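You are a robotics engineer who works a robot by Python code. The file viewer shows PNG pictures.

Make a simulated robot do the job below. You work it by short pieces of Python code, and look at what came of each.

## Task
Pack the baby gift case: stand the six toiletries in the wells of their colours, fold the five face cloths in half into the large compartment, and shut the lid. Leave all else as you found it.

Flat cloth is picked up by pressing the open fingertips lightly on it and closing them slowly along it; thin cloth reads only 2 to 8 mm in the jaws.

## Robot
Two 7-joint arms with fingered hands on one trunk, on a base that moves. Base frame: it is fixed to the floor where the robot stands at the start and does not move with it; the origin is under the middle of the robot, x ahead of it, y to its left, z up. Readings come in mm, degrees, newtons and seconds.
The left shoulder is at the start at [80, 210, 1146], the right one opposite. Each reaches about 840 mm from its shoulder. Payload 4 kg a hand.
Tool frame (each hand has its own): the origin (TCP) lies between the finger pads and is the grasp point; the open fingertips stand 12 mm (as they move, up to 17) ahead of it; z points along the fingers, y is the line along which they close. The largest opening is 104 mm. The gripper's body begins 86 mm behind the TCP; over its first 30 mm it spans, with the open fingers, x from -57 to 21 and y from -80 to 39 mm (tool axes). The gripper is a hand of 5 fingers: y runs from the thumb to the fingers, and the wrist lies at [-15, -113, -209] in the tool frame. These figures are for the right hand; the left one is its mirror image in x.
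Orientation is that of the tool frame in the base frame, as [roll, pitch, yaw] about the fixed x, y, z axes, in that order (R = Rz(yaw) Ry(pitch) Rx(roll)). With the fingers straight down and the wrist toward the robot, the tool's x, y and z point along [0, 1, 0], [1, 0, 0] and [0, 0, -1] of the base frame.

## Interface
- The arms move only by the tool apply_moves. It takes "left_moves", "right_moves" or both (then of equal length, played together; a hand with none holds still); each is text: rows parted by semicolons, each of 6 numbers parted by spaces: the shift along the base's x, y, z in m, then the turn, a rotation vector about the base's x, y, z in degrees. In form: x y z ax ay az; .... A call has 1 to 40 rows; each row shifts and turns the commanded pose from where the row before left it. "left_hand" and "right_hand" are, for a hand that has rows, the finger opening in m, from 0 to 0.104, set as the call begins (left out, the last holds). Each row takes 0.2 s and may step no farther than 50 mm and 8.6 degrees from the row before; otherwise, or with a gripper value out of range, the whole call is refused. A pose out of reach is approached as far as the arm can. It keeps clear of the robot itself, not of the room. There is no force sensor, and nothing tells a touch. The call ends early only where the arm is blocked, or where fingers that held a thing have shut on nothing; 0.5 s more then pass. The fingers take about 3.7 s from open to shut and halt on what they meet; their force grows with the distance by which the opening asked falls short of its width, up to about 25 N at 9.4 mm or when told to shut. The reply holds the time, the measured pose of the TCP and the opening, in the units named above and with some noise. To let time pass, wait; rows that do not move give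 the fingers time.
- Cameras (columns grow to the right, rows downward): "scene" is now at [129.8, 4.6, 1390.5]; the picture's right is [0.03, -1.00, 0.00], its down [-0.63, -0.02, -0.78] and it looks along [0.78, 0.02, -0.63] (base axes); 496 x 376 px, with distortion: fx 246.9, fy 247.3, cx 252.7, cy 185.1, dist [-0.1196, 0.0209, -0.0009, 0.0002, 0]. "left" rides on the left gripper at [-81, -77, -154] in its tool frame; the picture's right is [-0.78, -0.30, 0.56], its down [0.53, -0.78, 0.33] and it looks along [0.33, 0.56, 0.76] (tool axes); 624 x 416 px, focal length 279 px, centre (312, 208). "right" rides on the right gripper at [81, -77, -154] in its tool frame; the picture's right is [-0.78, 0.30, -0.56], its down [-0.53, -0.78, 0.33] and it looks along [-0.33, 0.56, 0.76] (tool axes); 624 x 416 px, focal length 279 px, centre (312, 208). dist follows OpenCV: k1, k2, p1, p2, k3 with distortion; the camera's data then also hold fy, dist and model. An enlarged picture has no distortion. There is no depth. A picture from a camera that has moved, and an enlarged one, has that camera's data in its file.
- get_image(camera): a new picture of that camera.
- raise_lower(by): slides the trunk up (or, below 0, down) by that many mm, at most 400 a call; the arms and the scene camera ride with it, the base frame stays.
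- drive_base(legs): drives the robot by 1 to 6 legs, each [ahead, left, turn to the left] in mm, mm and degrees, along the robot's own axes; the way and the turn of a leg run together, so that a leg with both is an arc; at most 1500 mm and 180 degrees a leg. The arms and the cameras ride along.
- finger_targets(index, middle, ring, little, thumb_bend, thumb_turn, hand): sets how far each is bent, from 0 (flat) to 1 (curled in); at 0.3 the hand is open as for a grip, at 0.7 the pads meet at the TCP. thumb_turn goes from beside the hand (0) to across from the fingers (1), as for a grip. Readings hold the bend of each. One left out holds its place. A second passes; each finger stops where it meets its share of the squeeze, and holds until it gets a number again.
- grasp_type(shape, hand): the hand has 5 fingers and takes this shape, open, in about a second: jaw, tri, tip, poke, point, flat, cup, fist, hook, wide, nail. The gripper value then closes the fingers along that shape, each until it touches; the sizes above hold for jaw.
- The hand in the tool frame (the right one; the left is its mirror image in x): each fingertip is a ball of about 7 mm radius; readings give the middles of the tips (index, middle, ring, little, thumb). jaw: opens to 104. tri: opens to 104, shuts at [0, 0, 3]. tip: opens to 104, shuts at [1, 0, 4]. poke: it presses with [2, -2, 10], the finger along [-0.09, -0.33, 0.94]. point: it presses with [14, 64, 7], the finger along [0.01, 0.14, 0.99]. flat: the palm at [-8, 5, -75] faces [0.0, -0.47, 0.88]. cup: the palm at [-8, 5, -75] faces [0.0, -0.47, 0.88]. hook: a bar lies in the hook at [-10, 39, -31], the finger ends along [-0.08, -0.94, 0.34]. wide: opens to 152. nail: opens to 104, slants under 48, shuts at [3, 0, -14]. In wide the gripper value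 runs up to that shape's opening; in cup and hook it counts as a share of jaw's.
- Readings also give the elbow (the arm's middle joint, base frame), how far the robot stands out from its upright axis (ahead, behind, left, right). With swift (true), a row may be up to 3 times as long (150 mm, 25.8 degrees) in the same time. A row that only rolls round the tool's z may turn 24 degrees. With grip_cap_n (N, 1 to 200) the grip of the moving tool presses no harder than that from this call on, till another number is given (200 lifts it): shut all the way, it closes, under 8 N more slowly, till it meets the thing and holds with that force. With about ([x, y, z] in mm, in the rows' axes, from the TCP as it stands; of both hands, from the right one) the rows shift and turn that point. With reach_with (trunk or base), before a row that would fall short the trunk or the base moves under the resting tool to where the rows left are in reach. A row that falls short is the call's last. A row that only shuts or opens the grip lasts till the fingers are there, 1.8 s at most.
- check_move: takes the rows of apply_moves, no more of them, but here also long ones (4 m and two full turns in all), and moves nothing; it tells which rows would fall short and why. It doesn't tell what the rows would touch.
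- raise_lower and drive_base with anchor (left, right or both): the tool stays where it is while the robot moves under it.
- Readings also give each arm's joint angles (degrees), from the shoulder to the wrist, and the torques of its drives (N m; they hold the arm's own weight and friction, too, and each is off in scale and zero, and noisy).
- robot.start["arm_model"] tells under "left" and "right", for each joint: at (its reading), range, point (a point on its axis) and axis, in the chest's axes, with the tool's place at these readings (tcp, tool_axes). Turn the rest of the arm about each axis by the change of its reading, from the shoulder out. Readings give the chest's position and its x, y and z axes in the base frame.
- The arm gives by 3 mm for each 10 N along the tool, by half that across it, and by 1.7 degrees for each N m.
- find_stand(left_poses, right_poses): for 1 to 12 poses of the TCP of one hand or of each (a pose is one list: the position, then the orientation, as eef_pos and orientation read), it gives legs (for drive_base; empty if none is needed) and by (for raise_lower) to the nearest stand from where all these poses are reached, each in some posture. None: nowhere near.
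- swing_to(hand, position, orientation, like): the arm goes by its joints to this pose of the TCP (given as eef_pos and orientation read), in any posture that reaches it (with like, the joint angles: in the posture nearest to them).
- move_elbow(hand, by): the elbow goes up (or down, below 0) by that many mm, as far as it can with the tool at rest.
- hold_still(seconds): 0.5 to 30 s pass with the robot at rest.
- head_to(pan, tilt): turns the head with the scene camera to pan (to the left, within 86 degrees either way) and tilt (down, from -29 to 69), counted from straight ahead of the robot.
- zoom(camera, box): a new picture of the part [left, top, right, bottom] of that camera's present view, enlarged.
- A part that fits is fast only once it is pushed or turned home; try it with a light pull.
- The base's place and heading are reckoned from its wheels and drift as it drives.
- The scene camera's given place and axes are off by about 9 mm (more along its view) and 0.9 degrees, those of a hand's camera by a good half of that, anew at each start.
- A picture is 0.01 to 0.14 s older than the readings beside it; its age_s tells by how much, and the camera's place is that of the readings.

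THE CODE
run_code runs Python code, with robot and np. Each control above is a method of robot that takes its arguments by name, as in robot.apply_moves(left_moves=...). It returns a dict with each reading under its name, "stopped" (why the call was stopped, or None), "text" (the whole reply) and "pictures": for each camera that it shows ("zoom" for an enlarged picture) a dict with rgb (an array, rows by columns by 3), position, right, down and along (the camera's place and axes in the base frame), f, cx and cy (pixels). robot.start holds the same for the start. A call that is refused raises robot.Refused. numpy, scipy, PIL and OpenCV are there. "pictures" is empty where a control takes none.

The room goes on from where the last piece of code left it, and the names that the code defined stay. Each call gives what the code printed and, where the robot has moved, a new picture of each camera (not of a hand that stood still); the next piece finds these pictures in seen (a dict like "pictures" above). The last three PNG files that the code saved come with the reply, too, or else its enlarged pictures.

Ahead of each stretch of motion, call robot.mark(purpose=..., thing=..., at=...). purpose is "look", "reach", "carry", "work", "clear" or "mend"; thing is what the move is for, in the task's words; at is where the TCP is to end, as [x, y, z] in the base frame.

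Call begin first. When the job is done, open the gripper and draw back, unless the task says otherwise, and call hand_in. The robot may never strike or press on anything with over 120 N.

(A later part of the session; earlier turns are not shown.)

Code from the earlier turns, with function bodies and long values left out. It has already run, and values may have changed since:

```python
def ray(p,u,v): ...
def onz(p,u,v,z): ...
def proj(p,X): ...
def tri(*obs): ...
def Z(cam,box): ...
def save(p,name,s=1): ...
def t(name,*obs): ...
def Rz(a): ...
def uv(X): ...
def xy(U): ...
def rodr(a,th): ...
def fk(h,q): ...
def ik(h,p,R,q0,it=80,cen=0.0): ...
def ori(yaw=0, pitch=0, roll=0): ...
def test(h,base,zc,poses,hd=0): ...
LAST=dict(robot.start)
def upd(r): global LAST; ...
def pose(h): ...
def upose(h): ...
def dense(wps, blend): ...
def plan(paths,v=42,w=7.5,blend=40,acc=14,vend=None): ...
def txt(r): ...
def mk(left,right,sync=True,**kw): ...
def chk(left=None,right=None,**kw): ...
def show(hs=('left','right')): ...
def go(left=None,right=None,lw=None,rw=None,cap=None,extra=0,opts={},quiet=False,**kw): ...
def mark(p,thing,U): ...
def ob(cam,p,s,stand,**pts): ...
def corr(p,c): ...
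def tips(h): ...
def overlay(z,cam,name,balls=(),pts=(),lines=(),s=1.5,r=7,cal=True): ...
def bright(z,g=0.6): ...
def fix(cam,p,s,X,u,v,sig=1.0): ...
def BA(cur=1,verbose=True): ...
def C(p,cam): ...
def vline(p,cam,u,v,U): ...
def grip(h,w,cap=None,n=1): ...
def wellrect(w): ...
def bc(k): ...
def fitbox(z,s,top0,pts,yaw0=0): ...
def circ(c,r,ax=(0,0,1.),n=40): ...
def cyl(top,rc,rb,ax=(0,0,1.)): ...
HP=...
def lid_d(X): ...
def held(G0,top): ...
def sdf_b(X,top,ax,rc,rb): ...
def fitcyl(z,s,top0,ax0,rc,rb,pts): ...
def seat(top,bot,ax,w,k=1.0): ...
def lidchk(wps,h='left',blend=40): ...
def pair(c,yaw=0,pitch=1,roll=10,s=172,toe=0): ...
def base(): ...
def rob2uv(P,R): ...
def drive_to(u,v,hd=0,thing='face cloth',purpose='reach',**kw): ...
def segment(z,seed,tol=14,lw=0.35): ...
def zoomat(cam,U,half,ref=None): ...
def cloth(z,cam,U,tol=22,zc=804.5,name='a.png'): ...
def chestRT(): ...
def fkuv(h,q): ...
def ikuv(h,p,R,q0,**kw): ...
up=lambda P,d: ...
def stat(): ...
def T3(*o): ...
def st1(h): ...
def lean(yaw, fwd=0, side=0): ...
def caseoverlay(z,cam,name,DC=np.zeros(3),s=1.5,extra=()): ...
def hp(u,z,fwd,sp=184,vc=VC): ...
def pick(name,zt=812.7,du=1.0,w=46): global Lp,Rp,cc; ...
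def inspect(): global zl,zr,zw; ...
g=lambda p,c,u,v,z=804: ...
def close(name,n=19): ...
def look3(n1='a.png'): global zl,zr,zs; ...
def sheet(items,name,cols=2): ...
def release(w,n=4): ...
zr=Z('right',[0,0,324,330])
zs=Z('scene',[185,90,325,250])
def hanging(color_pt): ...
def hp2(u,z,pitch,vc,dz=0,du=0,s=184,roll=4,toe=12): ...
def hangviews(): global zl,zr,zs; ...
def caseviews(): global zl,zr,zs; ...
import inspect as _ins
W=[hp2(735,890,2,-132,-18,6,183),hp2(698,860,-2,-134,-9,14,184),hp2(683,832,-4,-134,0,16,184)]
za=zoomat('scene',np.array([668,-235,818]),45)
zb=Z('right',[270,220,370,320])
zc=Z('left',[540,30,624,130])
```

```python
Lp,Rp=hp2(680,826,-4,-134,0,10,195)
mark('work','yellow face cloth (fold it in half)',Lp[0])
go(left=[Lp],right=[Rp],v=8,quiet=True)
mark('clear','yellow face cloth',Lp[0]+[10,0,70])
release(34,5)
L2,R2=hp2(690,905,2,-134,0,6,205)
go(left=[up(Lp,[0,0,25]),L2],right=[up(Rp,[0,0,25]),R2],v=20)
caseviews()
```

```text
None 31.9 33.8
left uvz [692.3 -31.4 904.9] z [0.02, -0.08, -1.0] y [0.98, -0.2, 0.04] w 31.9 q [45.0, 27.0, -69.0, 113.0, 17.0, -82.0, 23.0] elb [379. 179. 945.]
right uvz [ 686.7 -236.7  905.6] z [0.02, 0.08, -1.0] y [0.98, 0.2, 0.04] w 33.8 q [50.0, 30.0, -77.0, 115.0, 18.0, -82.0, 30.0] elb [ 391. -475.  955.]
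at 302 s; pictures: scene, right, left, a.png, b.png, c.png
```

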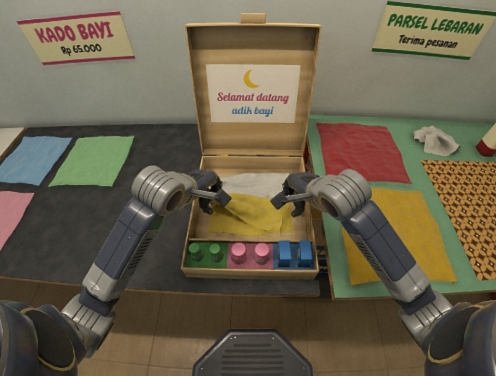

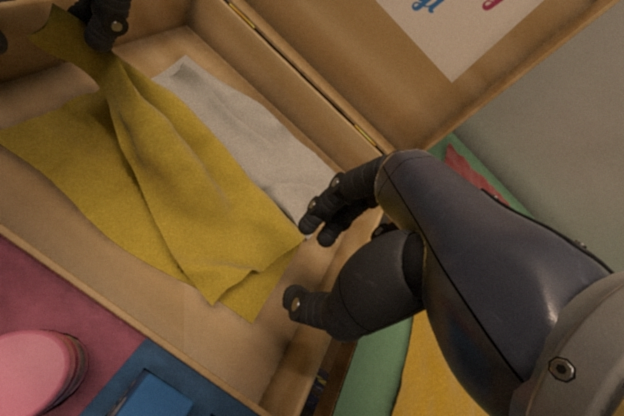

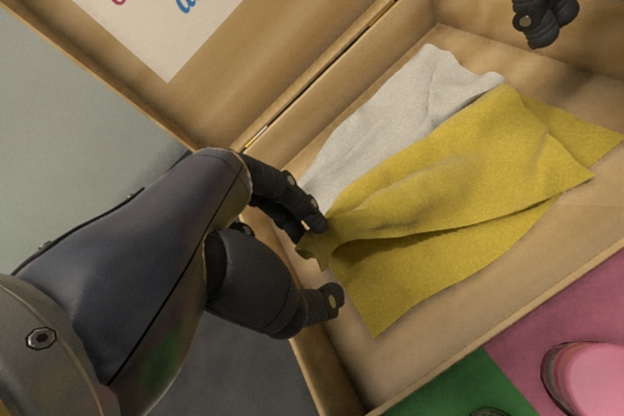

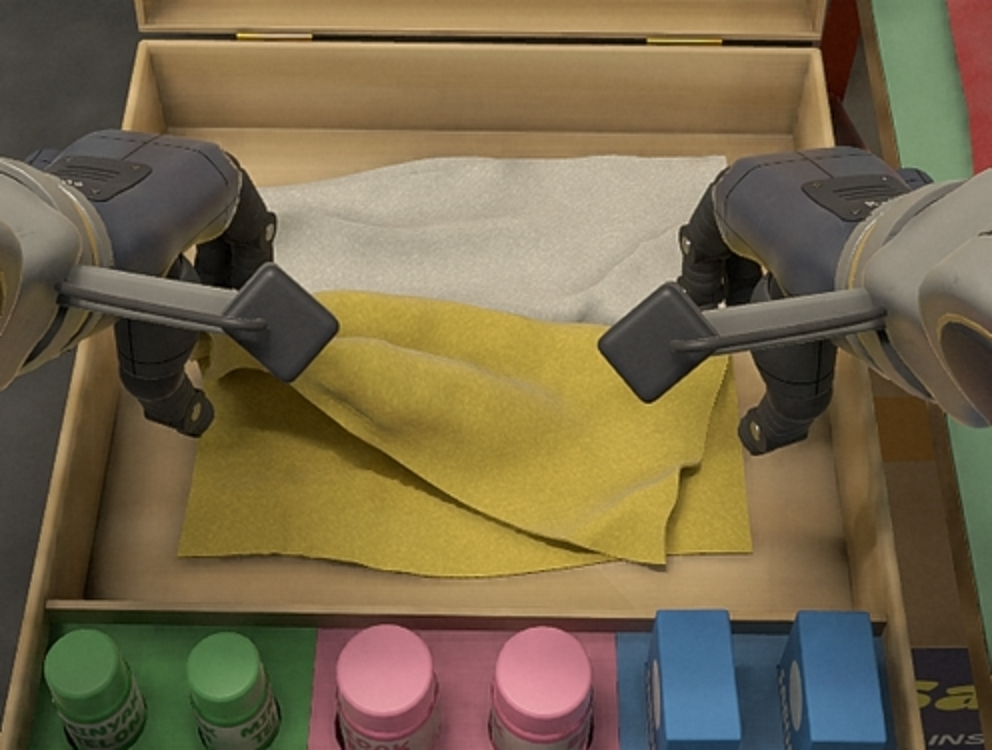

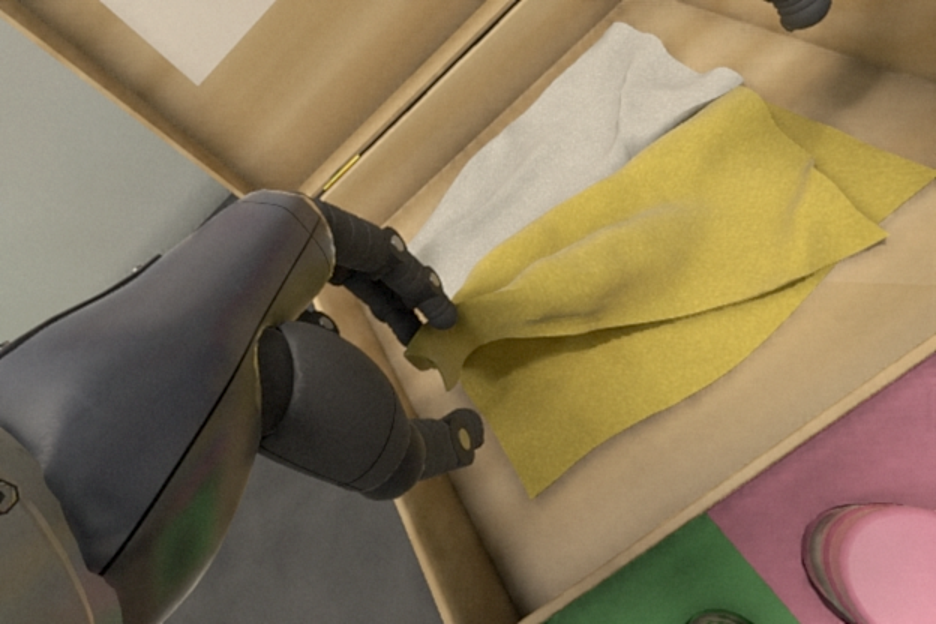

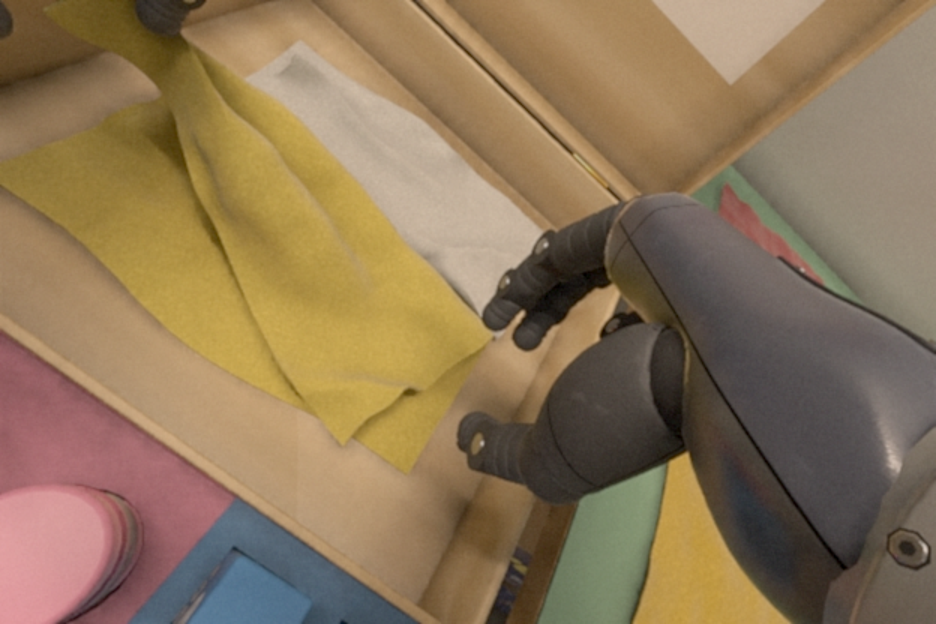

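```python
zb=Z('left',[250,180,350,290]);save(bright(zb,0.6),'a.png',1.5)
zc=Z('right',[0,0,150,110]);save(bright(zc,0.6),'b.png',1.5)
za=zoomat('scene',np.array([705,-25,895]),50);save(bright(za,0.6),'c.png',1.5)
print(tips('left'))
```

```text
[[680.3 221.9 902.5]
 [676.6 239.3 900. ]
 [641.1 253.6 957.8]
 [638.5 265.1 964.6]
 [631.  221.8 900.7]]
at 302 s; pictures: a.png, b.png, c.png
```

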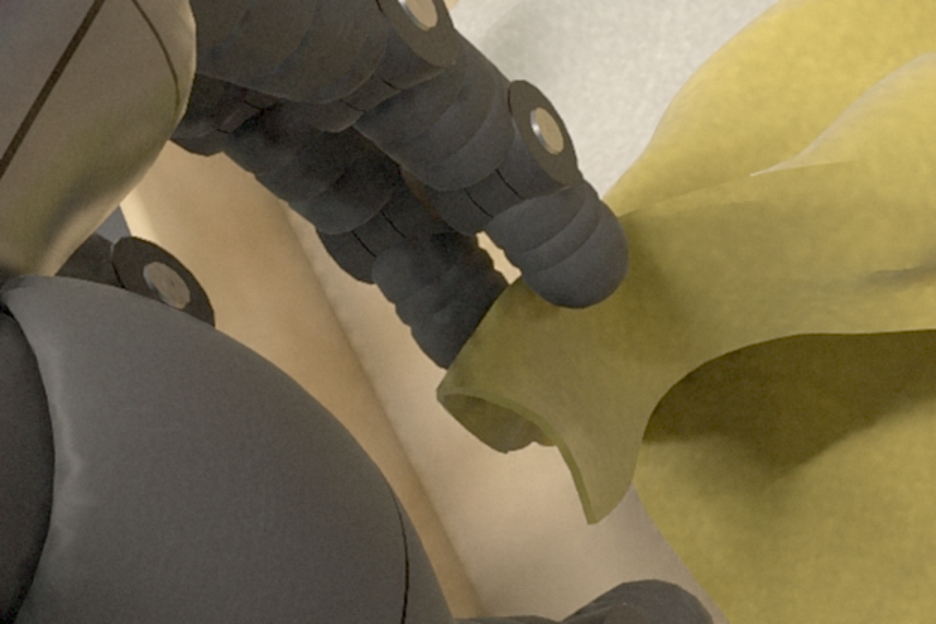

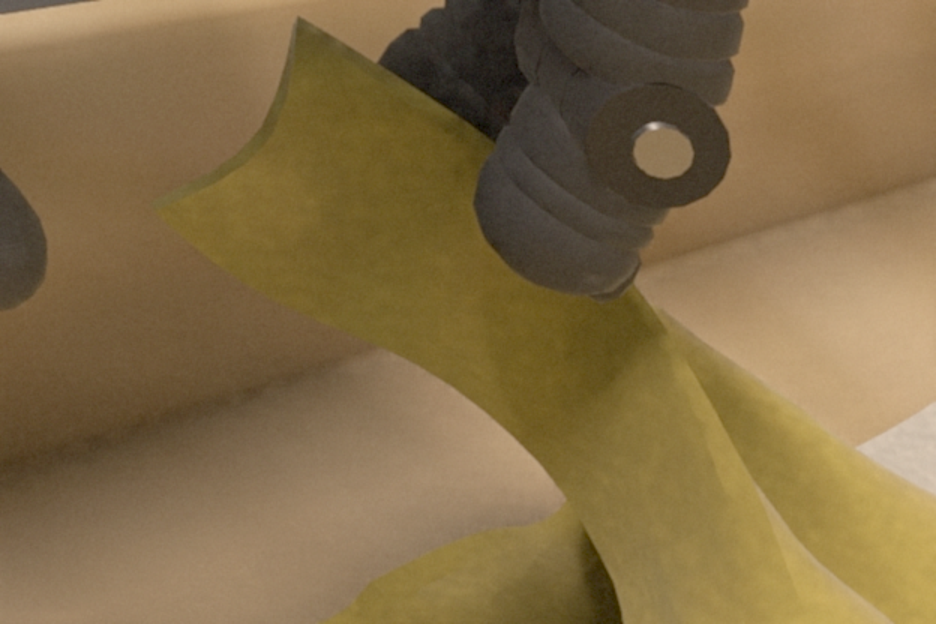

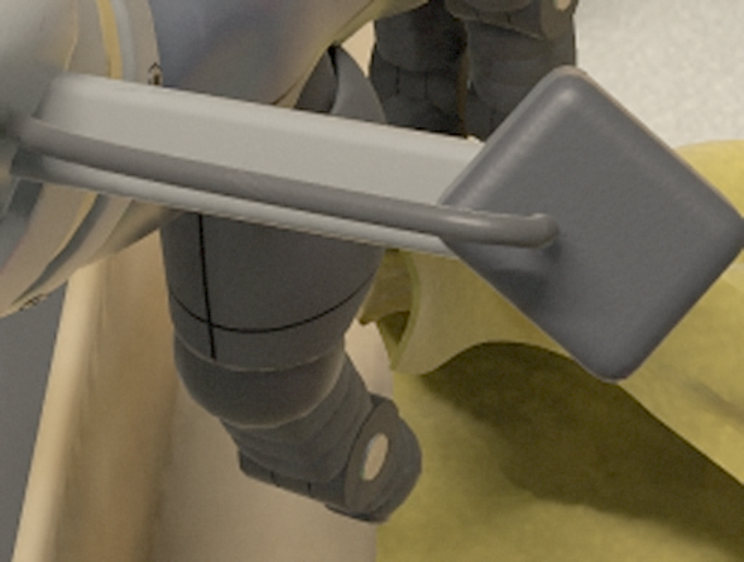

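```python
print('corner',T3((zb,'left',1.5,591,521),(zc,'right',1.5,158,207)))
print('apex',T3((zb,'left',1.5,440,392),(zc,'right',1.5,300,19)))
print([uv(t).round(1) for t in tips('left')])
for nm,px,py,z in [('lowNL',178,555,807),('lowNR',751,552,807),('topNR',666,565,809),('foldR',728,345,811),('kinkR',690,466,814)]:
    print(nm,uv(onz(C(zs,'scene'),px/2,py/2,z)))
print({k:v for k,v in LAST.items() if 'bend' in k or 'finger' in k})
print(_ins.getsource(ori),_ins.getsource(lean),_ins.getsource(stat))
```

```text
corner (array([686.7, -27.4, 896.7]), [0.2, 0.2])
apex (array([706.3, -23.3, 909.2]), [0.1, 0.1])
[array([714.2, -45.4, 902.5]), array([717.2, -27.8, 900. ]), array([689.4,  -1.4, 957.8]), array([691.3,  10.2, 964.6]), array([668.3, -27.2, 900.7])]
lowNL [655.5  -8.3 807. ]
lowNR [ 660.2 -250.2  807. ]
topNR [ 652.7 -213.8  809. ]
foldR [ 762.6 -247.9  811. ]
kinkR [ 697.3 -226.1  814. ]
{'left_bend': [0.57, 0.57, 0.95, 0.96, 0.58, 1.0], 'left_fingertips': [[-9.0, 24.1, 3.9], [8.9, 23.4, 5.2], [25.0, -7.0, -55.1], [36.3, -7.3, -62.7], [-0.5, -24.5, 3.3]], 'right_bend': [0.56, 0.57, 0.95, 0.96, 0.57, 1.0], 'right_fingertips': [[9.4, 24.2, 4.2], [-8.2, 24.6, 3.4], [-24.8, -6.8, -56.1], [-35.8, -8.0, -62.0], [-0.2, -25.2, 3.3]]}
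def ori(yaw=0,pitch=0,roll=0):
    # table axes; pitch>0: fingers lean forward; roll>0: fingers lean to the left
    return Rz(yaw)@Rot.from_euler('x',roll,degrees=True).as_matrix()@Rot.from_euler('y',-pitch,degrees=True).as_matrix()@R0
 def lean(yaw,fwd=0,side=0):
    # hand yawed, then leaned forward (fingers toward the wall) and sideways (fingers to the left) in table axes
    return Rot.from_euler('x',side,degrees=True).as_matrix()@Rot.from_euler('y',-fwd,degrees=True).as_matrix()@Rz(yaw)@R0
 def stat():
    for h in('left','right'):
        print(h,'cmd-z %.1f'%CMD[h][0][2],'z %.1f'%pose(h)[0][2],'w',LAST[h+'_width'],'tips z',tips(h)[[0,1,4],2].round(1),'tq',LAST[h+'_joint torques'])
at 302 s; pictures: none, as the robot has not moved
```

```python
Rl=ori(-12,2,12)
idx=np.array([-9.0,24.1,3.9]);mid=np.array([8.9,23.4,5.2]);th=np.array([-0.5,-24.5,3.3])
p=np.array([692,-32,819])-Rl@idx
print(p,p+Rl@mid,p+Rl@th,'cam',p+Rl@[-81,-77,-154])
P=np.array(HP)*[-1,1,1];Q=p+P@Rl.T;print(Q[Q[:,2]<905].min(0),Q[Q[:,2]<905].max(0))
W=[(p+[4,-2,30],ori(-12,2,6)),(p,Rl)]
chk(W,None)
```

```text
[670.  -19.  823.9] [695.1 -14.5 821.4] [646.2 -13.5 819.7] cam [ 566.5 -110.1  954.9]
[617.3 -96.7 819.5] [724.6   6.  903.4]
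5 rows: every row is in reach
left fingertips at the last pose, as now bent (base frame): [[655.0, 226.0, 819.0], [652.0, 243.0, 823.0], [619.0, 241.0, 882.0], [616.0, 250.0, 892.0], [605.0, 227.0, 820.0]]
at 302 s; pictures: scene
```

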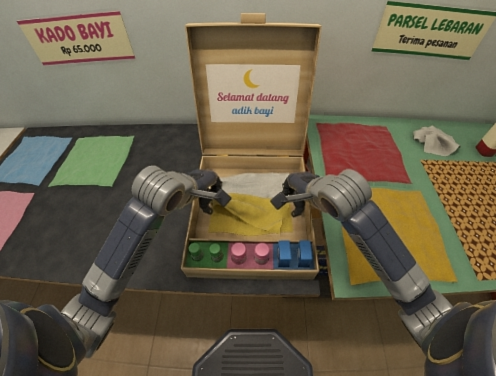

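```python
mark('mend','yellow face cloth (corner caught on a fingertip)',p)
go(left=W,v=16);stat()
caseviews()
```

```text
left uvz [671.2 -19.8 824.3] z [0.08, 0.19, -0.98] y [0.98, -0.22, 0.04] w 31.9 q [64.0, 12.0, -94.0, 108.0, -11.0, -73.0, 16.0] elb [311. 135. 922.]
left cmd-z 823.9 z 824.3 w 31.9 tips z [819.5 821.9 820. ] tq [0.35, 2.08, 2.89, 4.25, -0.42, 0.81, 0.12]
right cmd-z 905.0 z 905.3 w 33.8 tips z [902.7 902.2 901. ] tq [0.11, 6.17, 2.99, 5.36, -0.35, 0.5, 0.01]
at 304 s; pictures: scene, left, a.png, b.png, c.png
```

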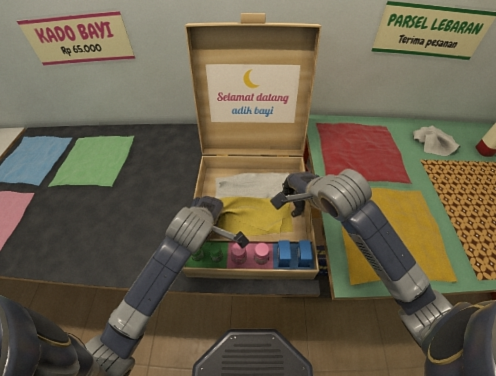

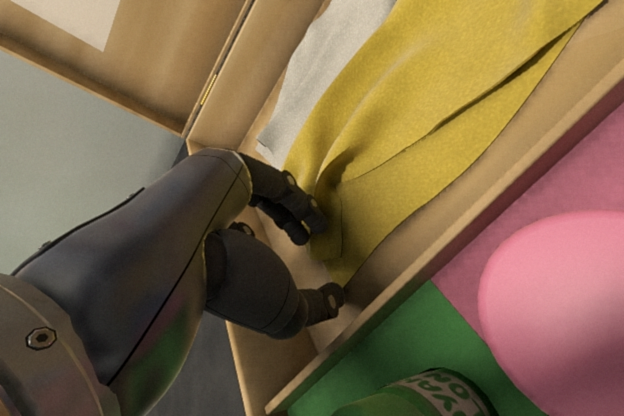

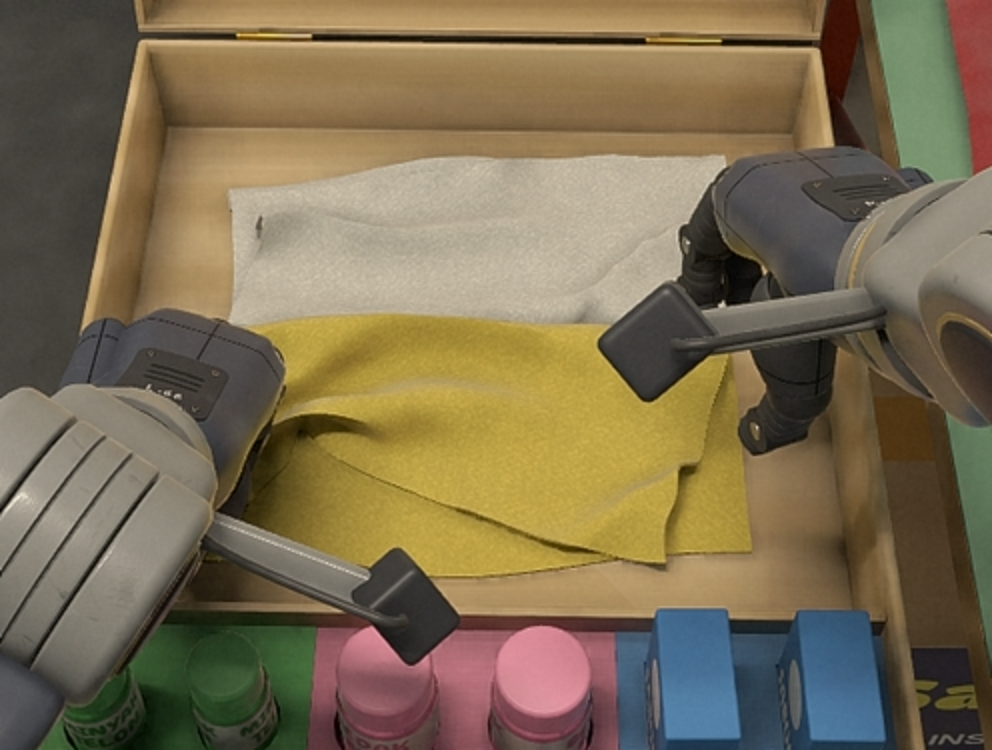

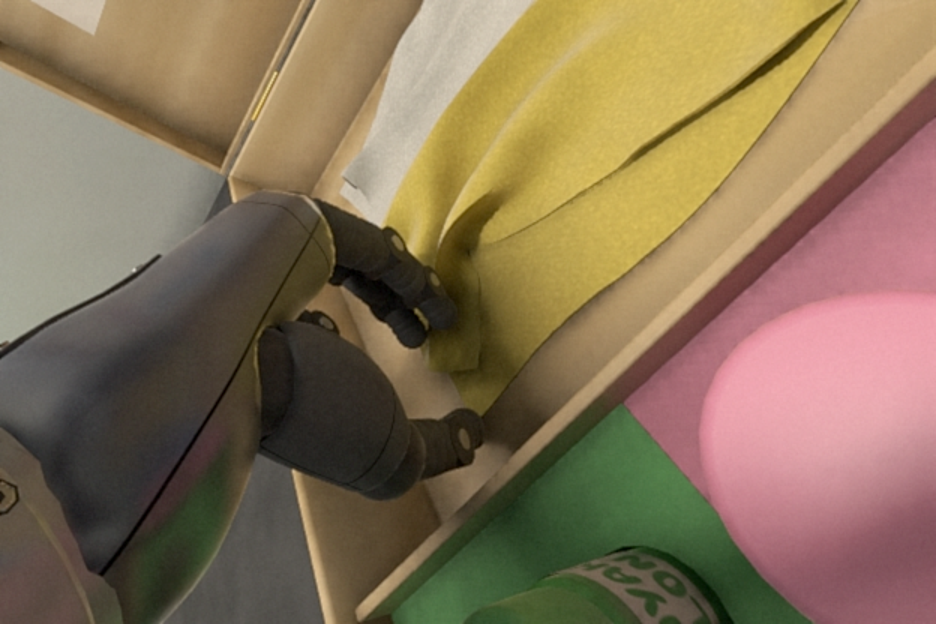

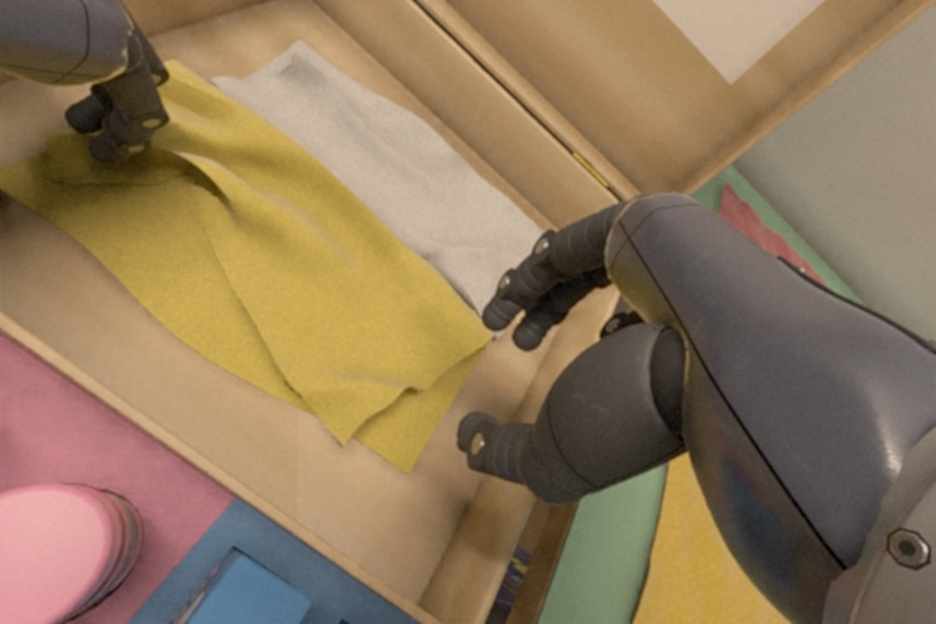

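```python
zb=Z('left',[260,130,400,290]);save(bright(zb,0.55),'a.png',1.6)
zc=Z('right',[0,30,190,190]);save(bright(zc,0.55),'b.png',1.6)
print(zb['rgb'].shape,zc['rgb'].shape)
```

```text
(416, 624, 3) (416, 624, 3)
at 304 s; pictures: a.png, b.png
```

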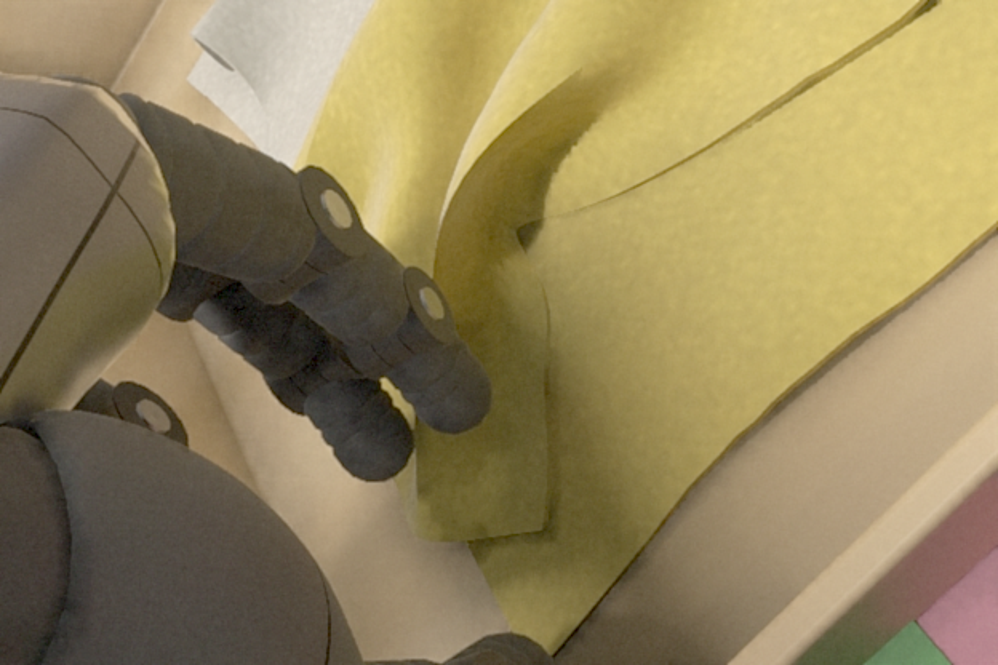

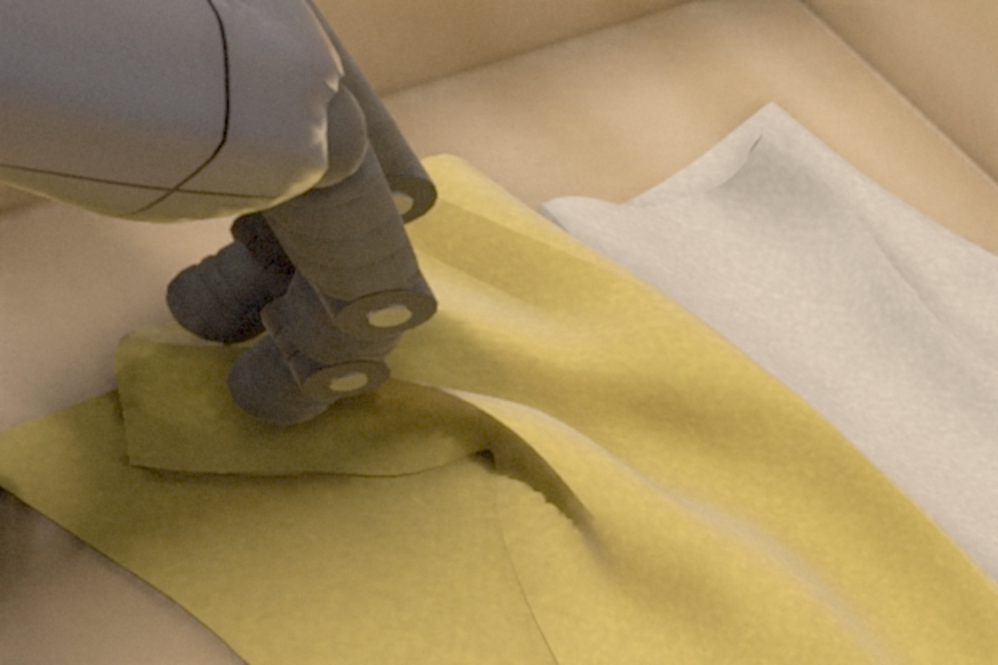

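```python
print('corner',T3((zb,'left',1.6,545,531),(zc,'right',1.6,130,464)))
print('notch',T3((zb,'left',1.6,520,232),(zc,'right',1.6,490,453)))
print('sideridge',T3((zb,'left',1.6,425,540),(zc,'right',1.6,120,342)))
print('topNR',T3((zs,'scene',2,666,565),(zr,'right',1.5,343,444)))
print('kink',T3((zs,'scene',2,683,466),(zr,'right',1.5,410,389)))
print('lowNR',T3((zs,'scene',2,751,552),(zr,'right',1.5,409,471)))
print('foldR',T3((zs,'scene',2,728,345),(zr,'right',1.5,494,338)))
print([uv(t).round(1) for t in tips('left')])
for px,py in [(310,435),(400,478),(470,511),(560,543),(620,558)]:print(uv(onz(C(zs,'scene'),px/2,py/2,809)).round(0))
```

```text
corner (array([668.6, -26.3, 808.1]), [0.2, 0.2])
notch (array([715.8, -55.5, 807.2]), [0.0, 0.0])
sideridge (array([684. ,  -6.9, 811.4]), [0.2, 0.2])
topNR (array([ 653.3, -213.2,  807.2]), [0.9, 0.9])
kink (array([ 693.1, -222.1,  820.8]), [0.2, 0.2])
lowNR (array([ 664.9, -252.1,  797.4]), [0.1, 0.1])
foldR (array([ 749.4, -244.9,  829.6]), [0.3, 0.3])
[array([693.1, -32.9, 819.5]), array([696.2, -15.4, 821.9]), array([665. ,  -5. , 883.1]), array([666.5,   4.4, 892.8]), array([647.4, -14.2, 820. ])]
[713. -60. 809.]
[ 692. -101.  809.]
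[ 677. -131.  809.]
[ 662. -170.  809.]
[ 655. -195.  809.]
at 304 s; pictures: none, as the robot has not moved
```

```python
print(np.array(HP).round(0).tolist())
Rl=ori(-16,-7,4);pl=np.array([694,-35,815.2])-Rl@idx
Rr=ori(18,0,2);pr=np.array([686,-197,819.2])
print(pl,pl+Rl@mid,pl+Rl@th,'cam',pl+Rl@[-81,-77,-154],pr+Rr@[81,-77,-154])
print([ (pr+Rr@np.array(t)).round(1) for t in np.array(LAST['right_fingertips'])[[0,1,4]]])
```

```text
[[-9, 42, 4], [9, 42, 4], [0, -42, 3], [-18, 55, -35], [18, 55, -35], [34, 41, -25], [34, 20, -18], [50, 38, -32], [50, 15, -25], [58, 35, -75], [58, -20, -90], [-24, 35, -75], [-24, -55, -50], [58, 0, -129], [-24, 0, -129], [-105, -77, -154], [-81, -100, -154], [-81, -55, -154], [-81, -77, -130], [-81, -77, -180]]
[673.8 -20.4 822.6] [698.1 -17.5 815.2] [649.9 -14.  822.3] cam [593.  -93.  978.8] [ 589.4 -148.9  975.9]
[array([ 706.1, -180.4,  815.3]), array([ 711.9, -197.1,  815.5]), array([ 662.1, -204.9,  815.9])]
at 304 s; pictures: none, as the robot has not moved
```

```python
Rr=ori(22,0,4);pr=np.array([686,-199,819.3])
print(pr+Rr@[81,-77,-154],[ (pr+Rr@np.array(t)).round(1) for t in np.array(LAST['right_fingertips'])[[0,1,4]]])
mark('mend','yellow face cloth (smooth the top half)',pr)
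go(left=[(pl+[0,0,5],Rl),(pl,Rl)],right=[(pr+[0,-2,18],Rr),(pr,Rr)],v=16,vend=4,extra=1);stat()
caseviews()
```

```text
[ 588.4 -162.9  978.6] [array([ 704.8, -181. ,  815.8]), array([ 711.8, -197.1,  815.3]), array([ 662.6, -208.4,  816. ])]
left uvz [673.5 -19.2 822.8] z [-0.1, 0.1, -0.99] y [0.96, -0.26, -0.12] w 32.1 q [48.0, 22.0, -76.0, 104.0, 10.0, -80.0, 16.0] elb [357. 162. 934.]
right uvz [ 685.8 -198.   819.3] z [-0.03, 0.06, -1.0] y [0.93, 0.37, -0.0] w 33.8 q [51.0, 26.0, -85.0, 102.0, 18.0, -66.0, 21.0] elb [ 375. -461.  944.]
left cmd-z 822.6 z 822.8 w 32.1 tips z [815.4 815.5 822.4] tq [0.75, 3.33, 2.86, 3.41, -0.18, 0.61, 0.09]
right cmd-z 819.3 z 819.3 w 33.8 tips z [815.7 815.4 816. ] tq [0.17, 5.27, 2.89, 6.46, -0.13, 0.37, 0.01]
at 306 s; pictures: scene, right, left, a.png, b.png, c.png
```

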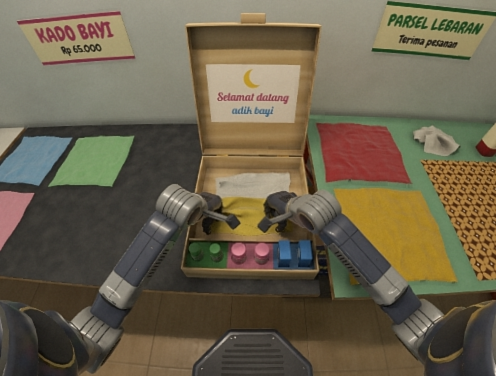

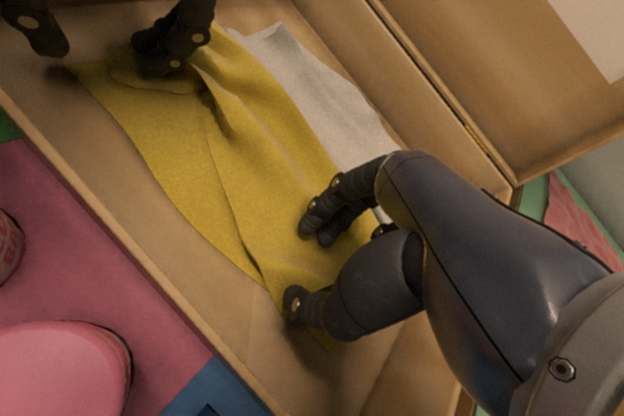

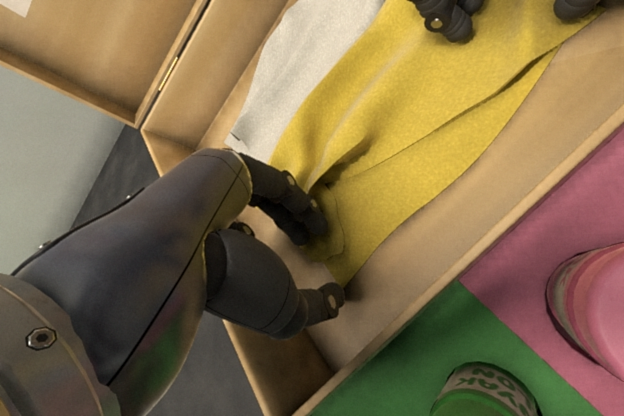

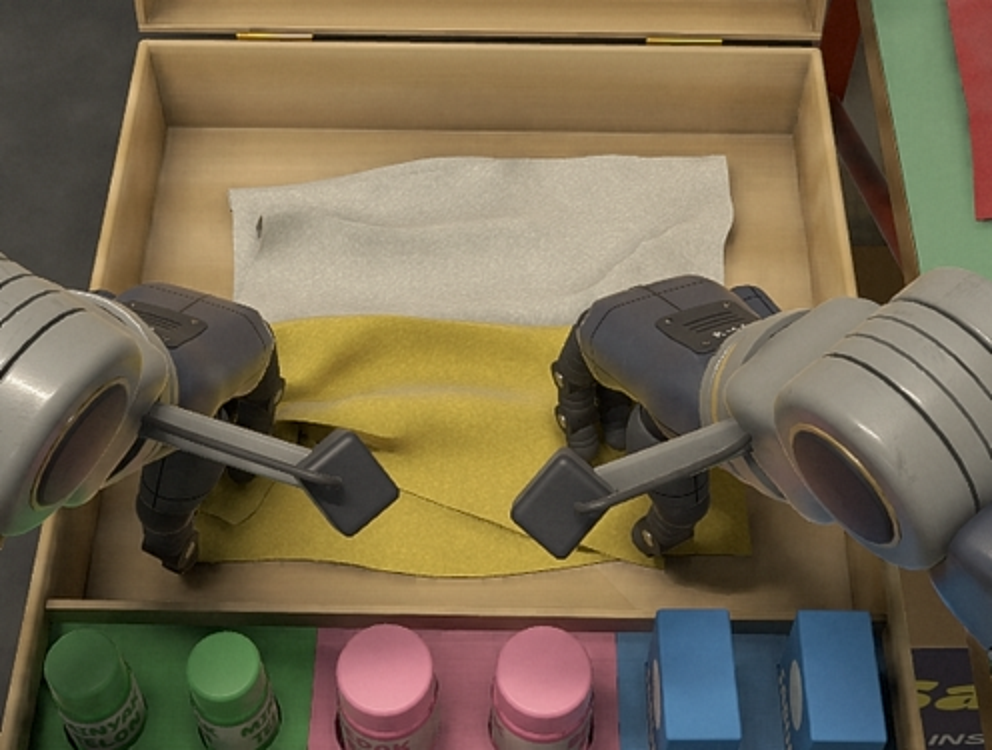

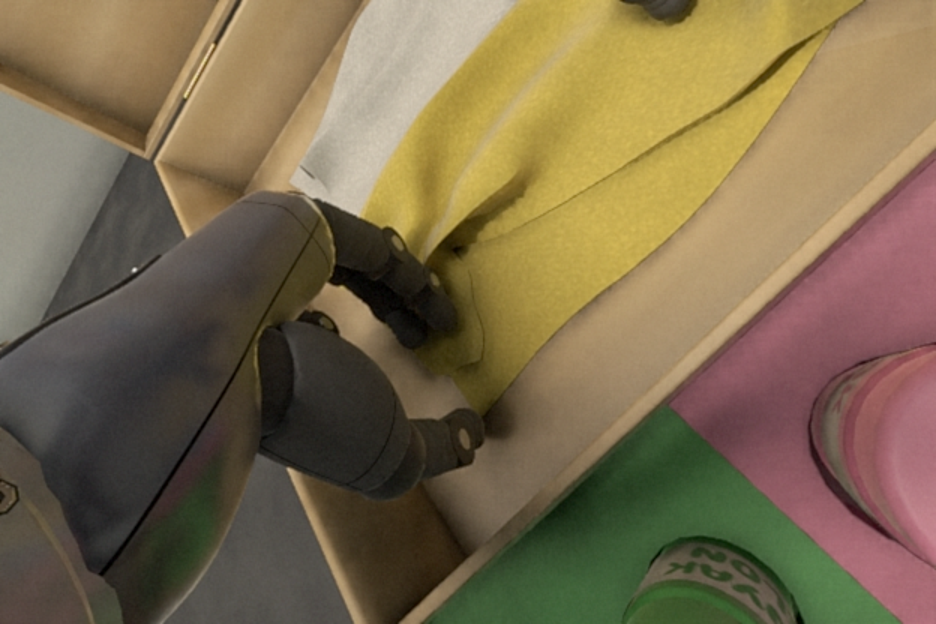

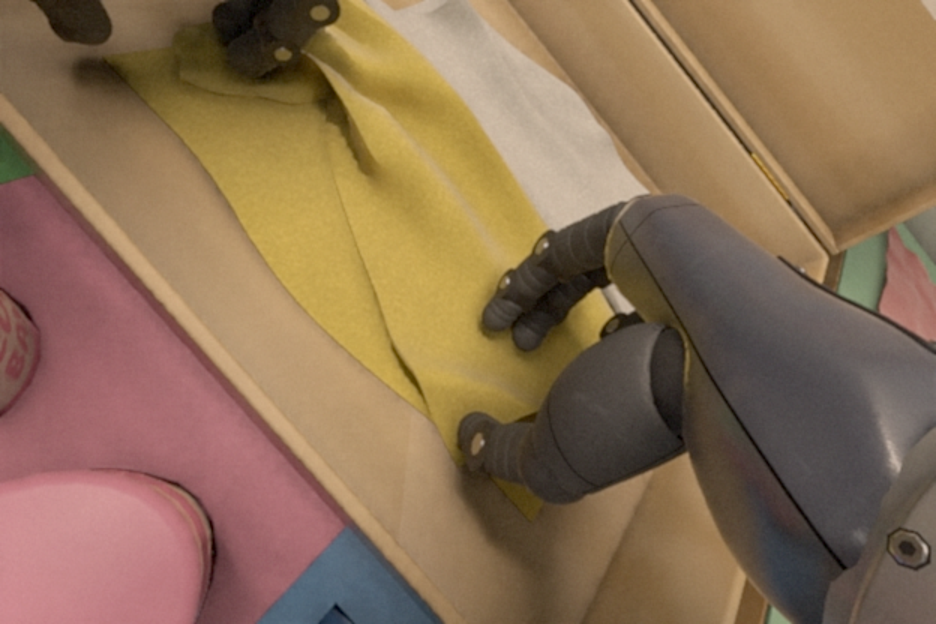

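```python
pl1=pl+[0,0,-1.2];pr1=pr+[0,0,-1.3]
go(left=[(pl1,Rl),(pl1+[-10,1,0],Rl)],right=[(pr1,Rr),(pr1+[2,-19,0],Rr)],v=5,vend=3,blend=0.5,sync=False);stat()
caseviews()
```

```text
left uvz [663.7 -19.2 822.3] z [-0.1, 0.1, -0.99] y [0.96, -0.26, -0.12] w 32.7 q [51.0, 19.0, -78.0, 106.0, 8.0, -80.0, 14.0] elb [344. 156. 930.]
right uvz [ 688.5 -217.8  818.6] z [-0.02, 0.06, -1.0] y [0.93, 0.37, 0.0] w 33.6 q [56.0, 26.0, -87.0, 102.0, 20.0, -66.0, 17.0] elb [ 367. -470.  946.]
left cmd-z 821.4 z 822.3 w 32.7 tips z [814.9 815.  821.9] tq [0.94, 3.23, 2.75, 2.79, -0.18, -0.05, 0.03]
right cmd-z 818.0 z 818.6 w 33.6 tips z [815.1 814.3 815.3] tq [0.45, 4.66, 2.66, 5.85, -0.25, 0.1, -0.02]
at 308 s; pictures: scene, right, left, a.png, b.png, c.png
```

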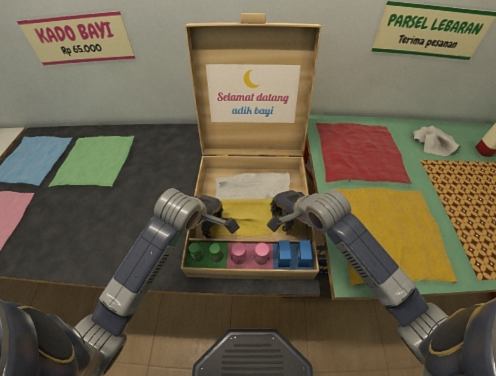

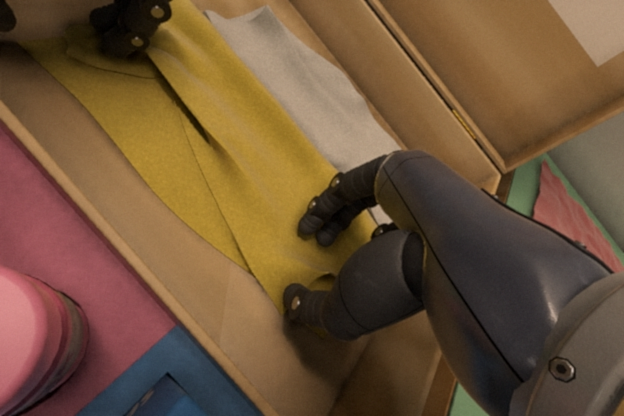

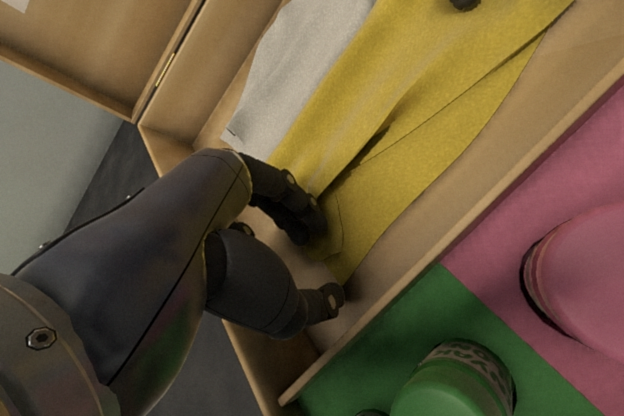

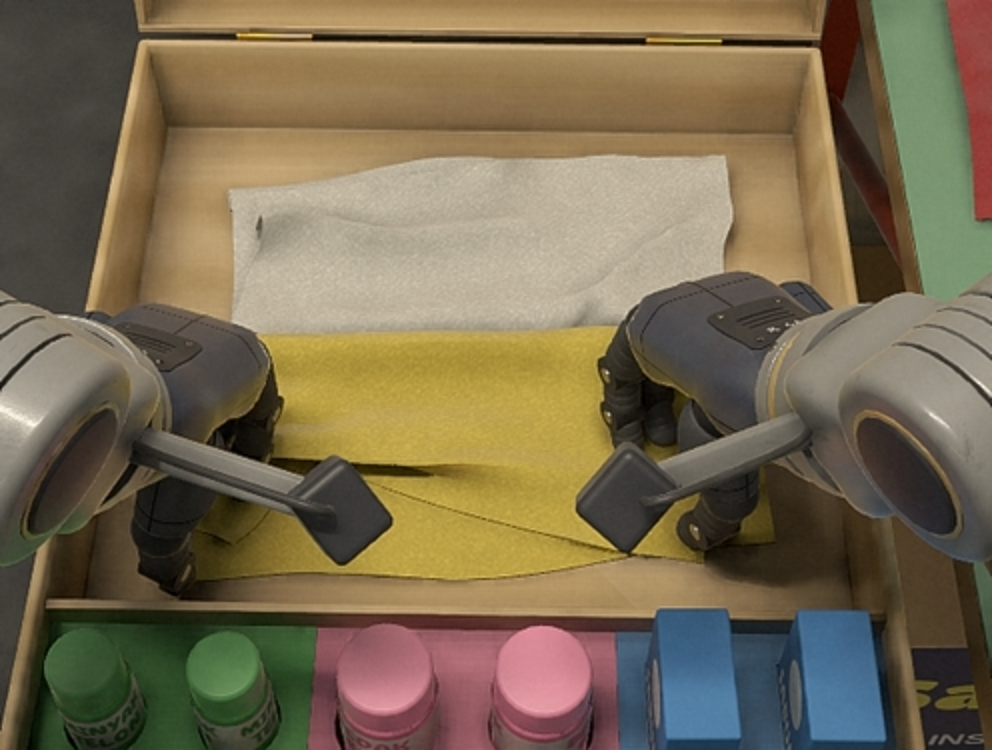

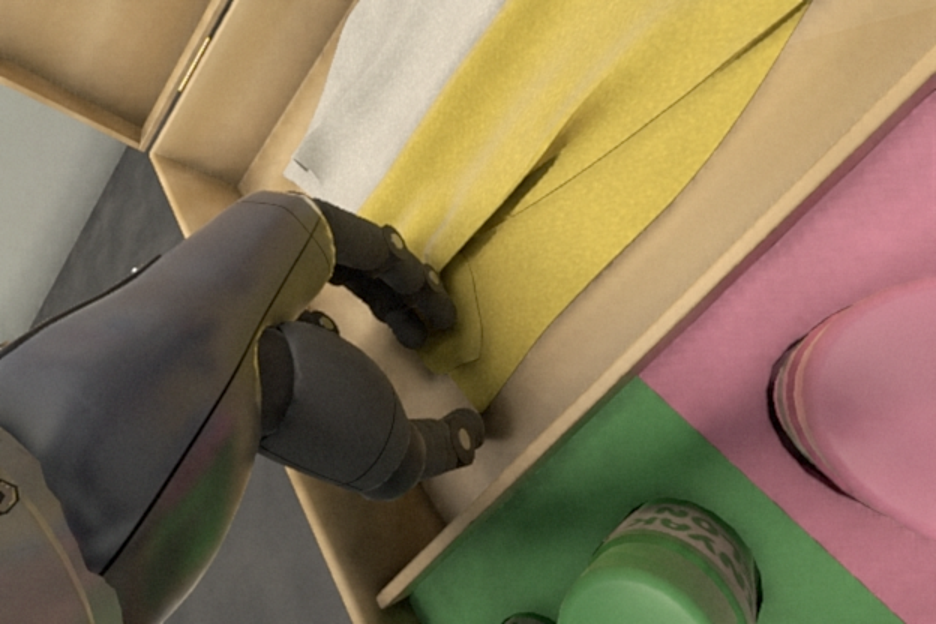

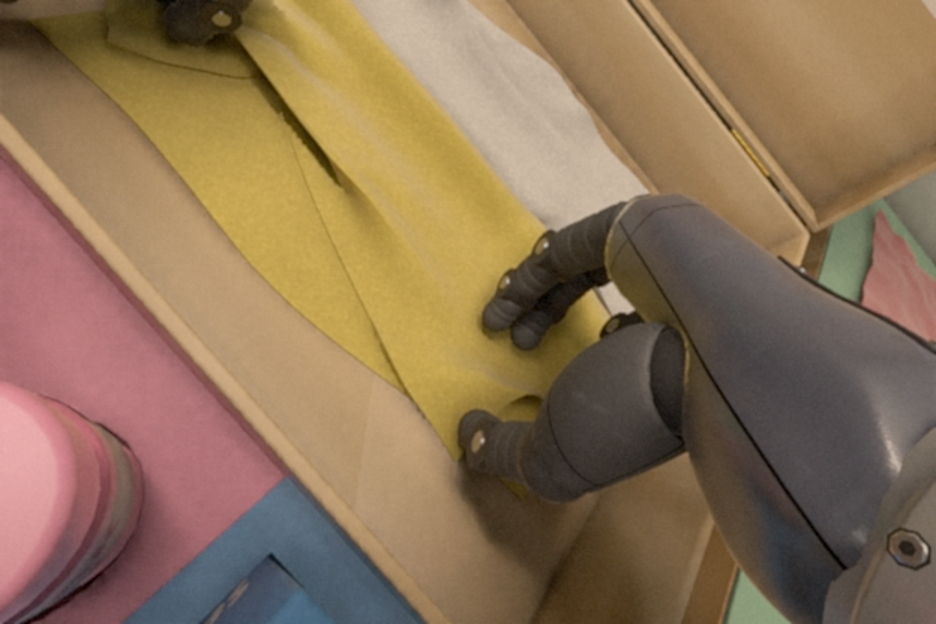

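```python
zb=Z('left',[260,140,380,280]);save(bright(zb,0.5),'a.png',1.6)
zc=Z('right',[270,190,420,340]);save(bright(zc,0.55),'b.png',1.6)
zd=Z('right',[10,0,220,140]);save(bright(zd,0.55),'c.png',1.6)
print([uv(t).round(1) for t in tips('left')[[0,1,4]]],[uv(t).round(1) for t in tips('right')[[0,1,4]]])
```

```text
[array([684. , -33.8, 814.9]), array([688.1, -16.3, 815. ]), array([639.8, -12.9, 821.9])] [array([ 707.3, -199.8,  815.1]), array([ 714.3, -215.8,  814.3]), array([ 665.1, -227.2,  815.3])]
at 308 s; pictures: a.png, b.png, c.png
```

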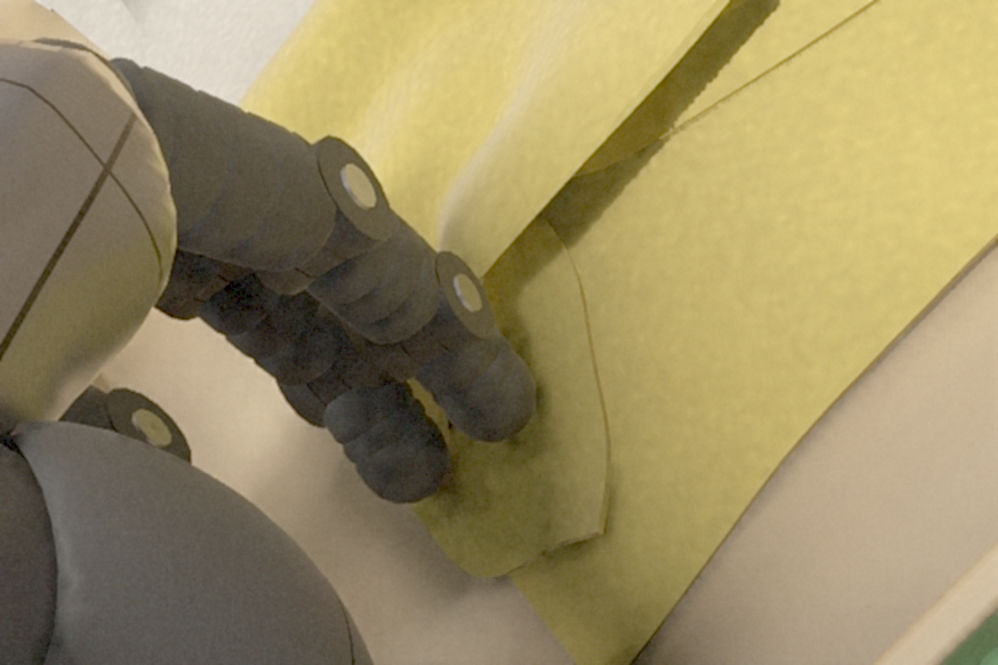

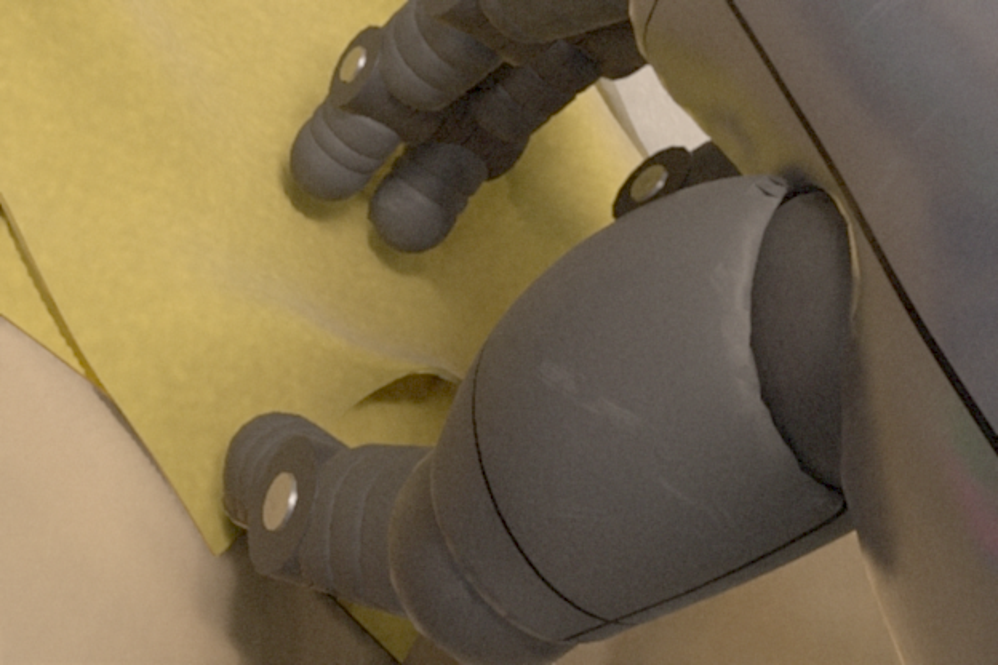

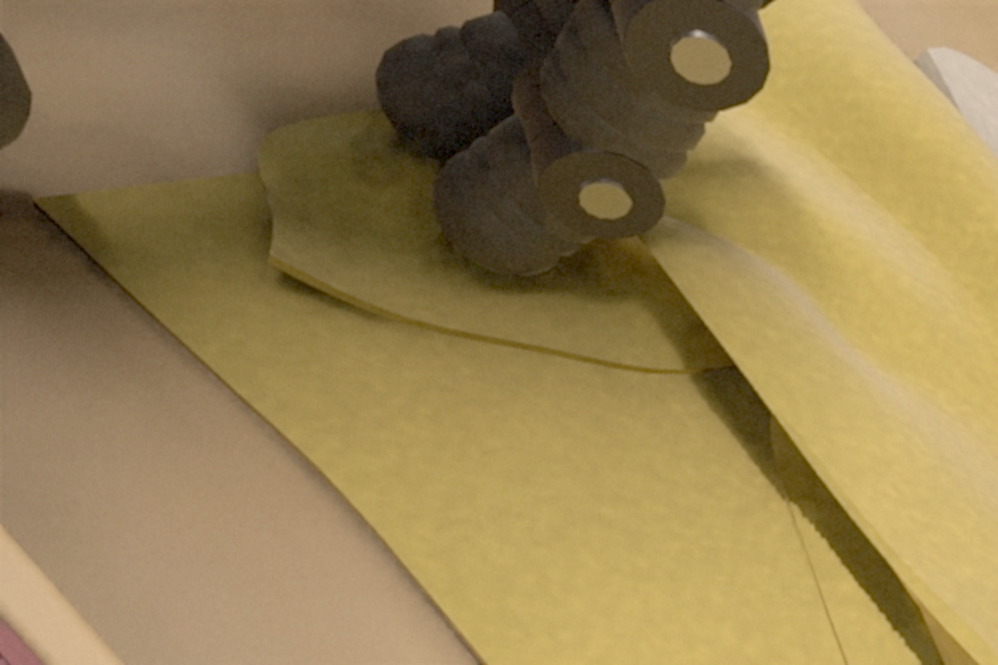

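```python
c0=T3((zb,'left',1.6,602,533),(zd,'right',1.6,272,262));c1=T3((zb,'left',1.6,490,577),(zd,'right',1.6,260,150));print(c0,c1)
print('lowNL',uv(onz(C(zd,'right'),33/1.6,199/1.6,806)))
for px,py in [(608,470),(590,340),(570,255)]:print(uv(onz(C(zb,'left'),px/1.6,py/1.6,808)).round(1))
```

```text
(array([658.5, -31.3, 810.5]), [0.2, 0.2]) (array([668.6, -12. , 807. ]), [0.4, 0.4])
lowNL [643.3 -14.3 806. ]
[665.6 -37.4 808. ]
[681.8 -48.7 808. ]
[694.  -55.6 808. ]
at 308 s; pictures: none, as the robot has not moved
```

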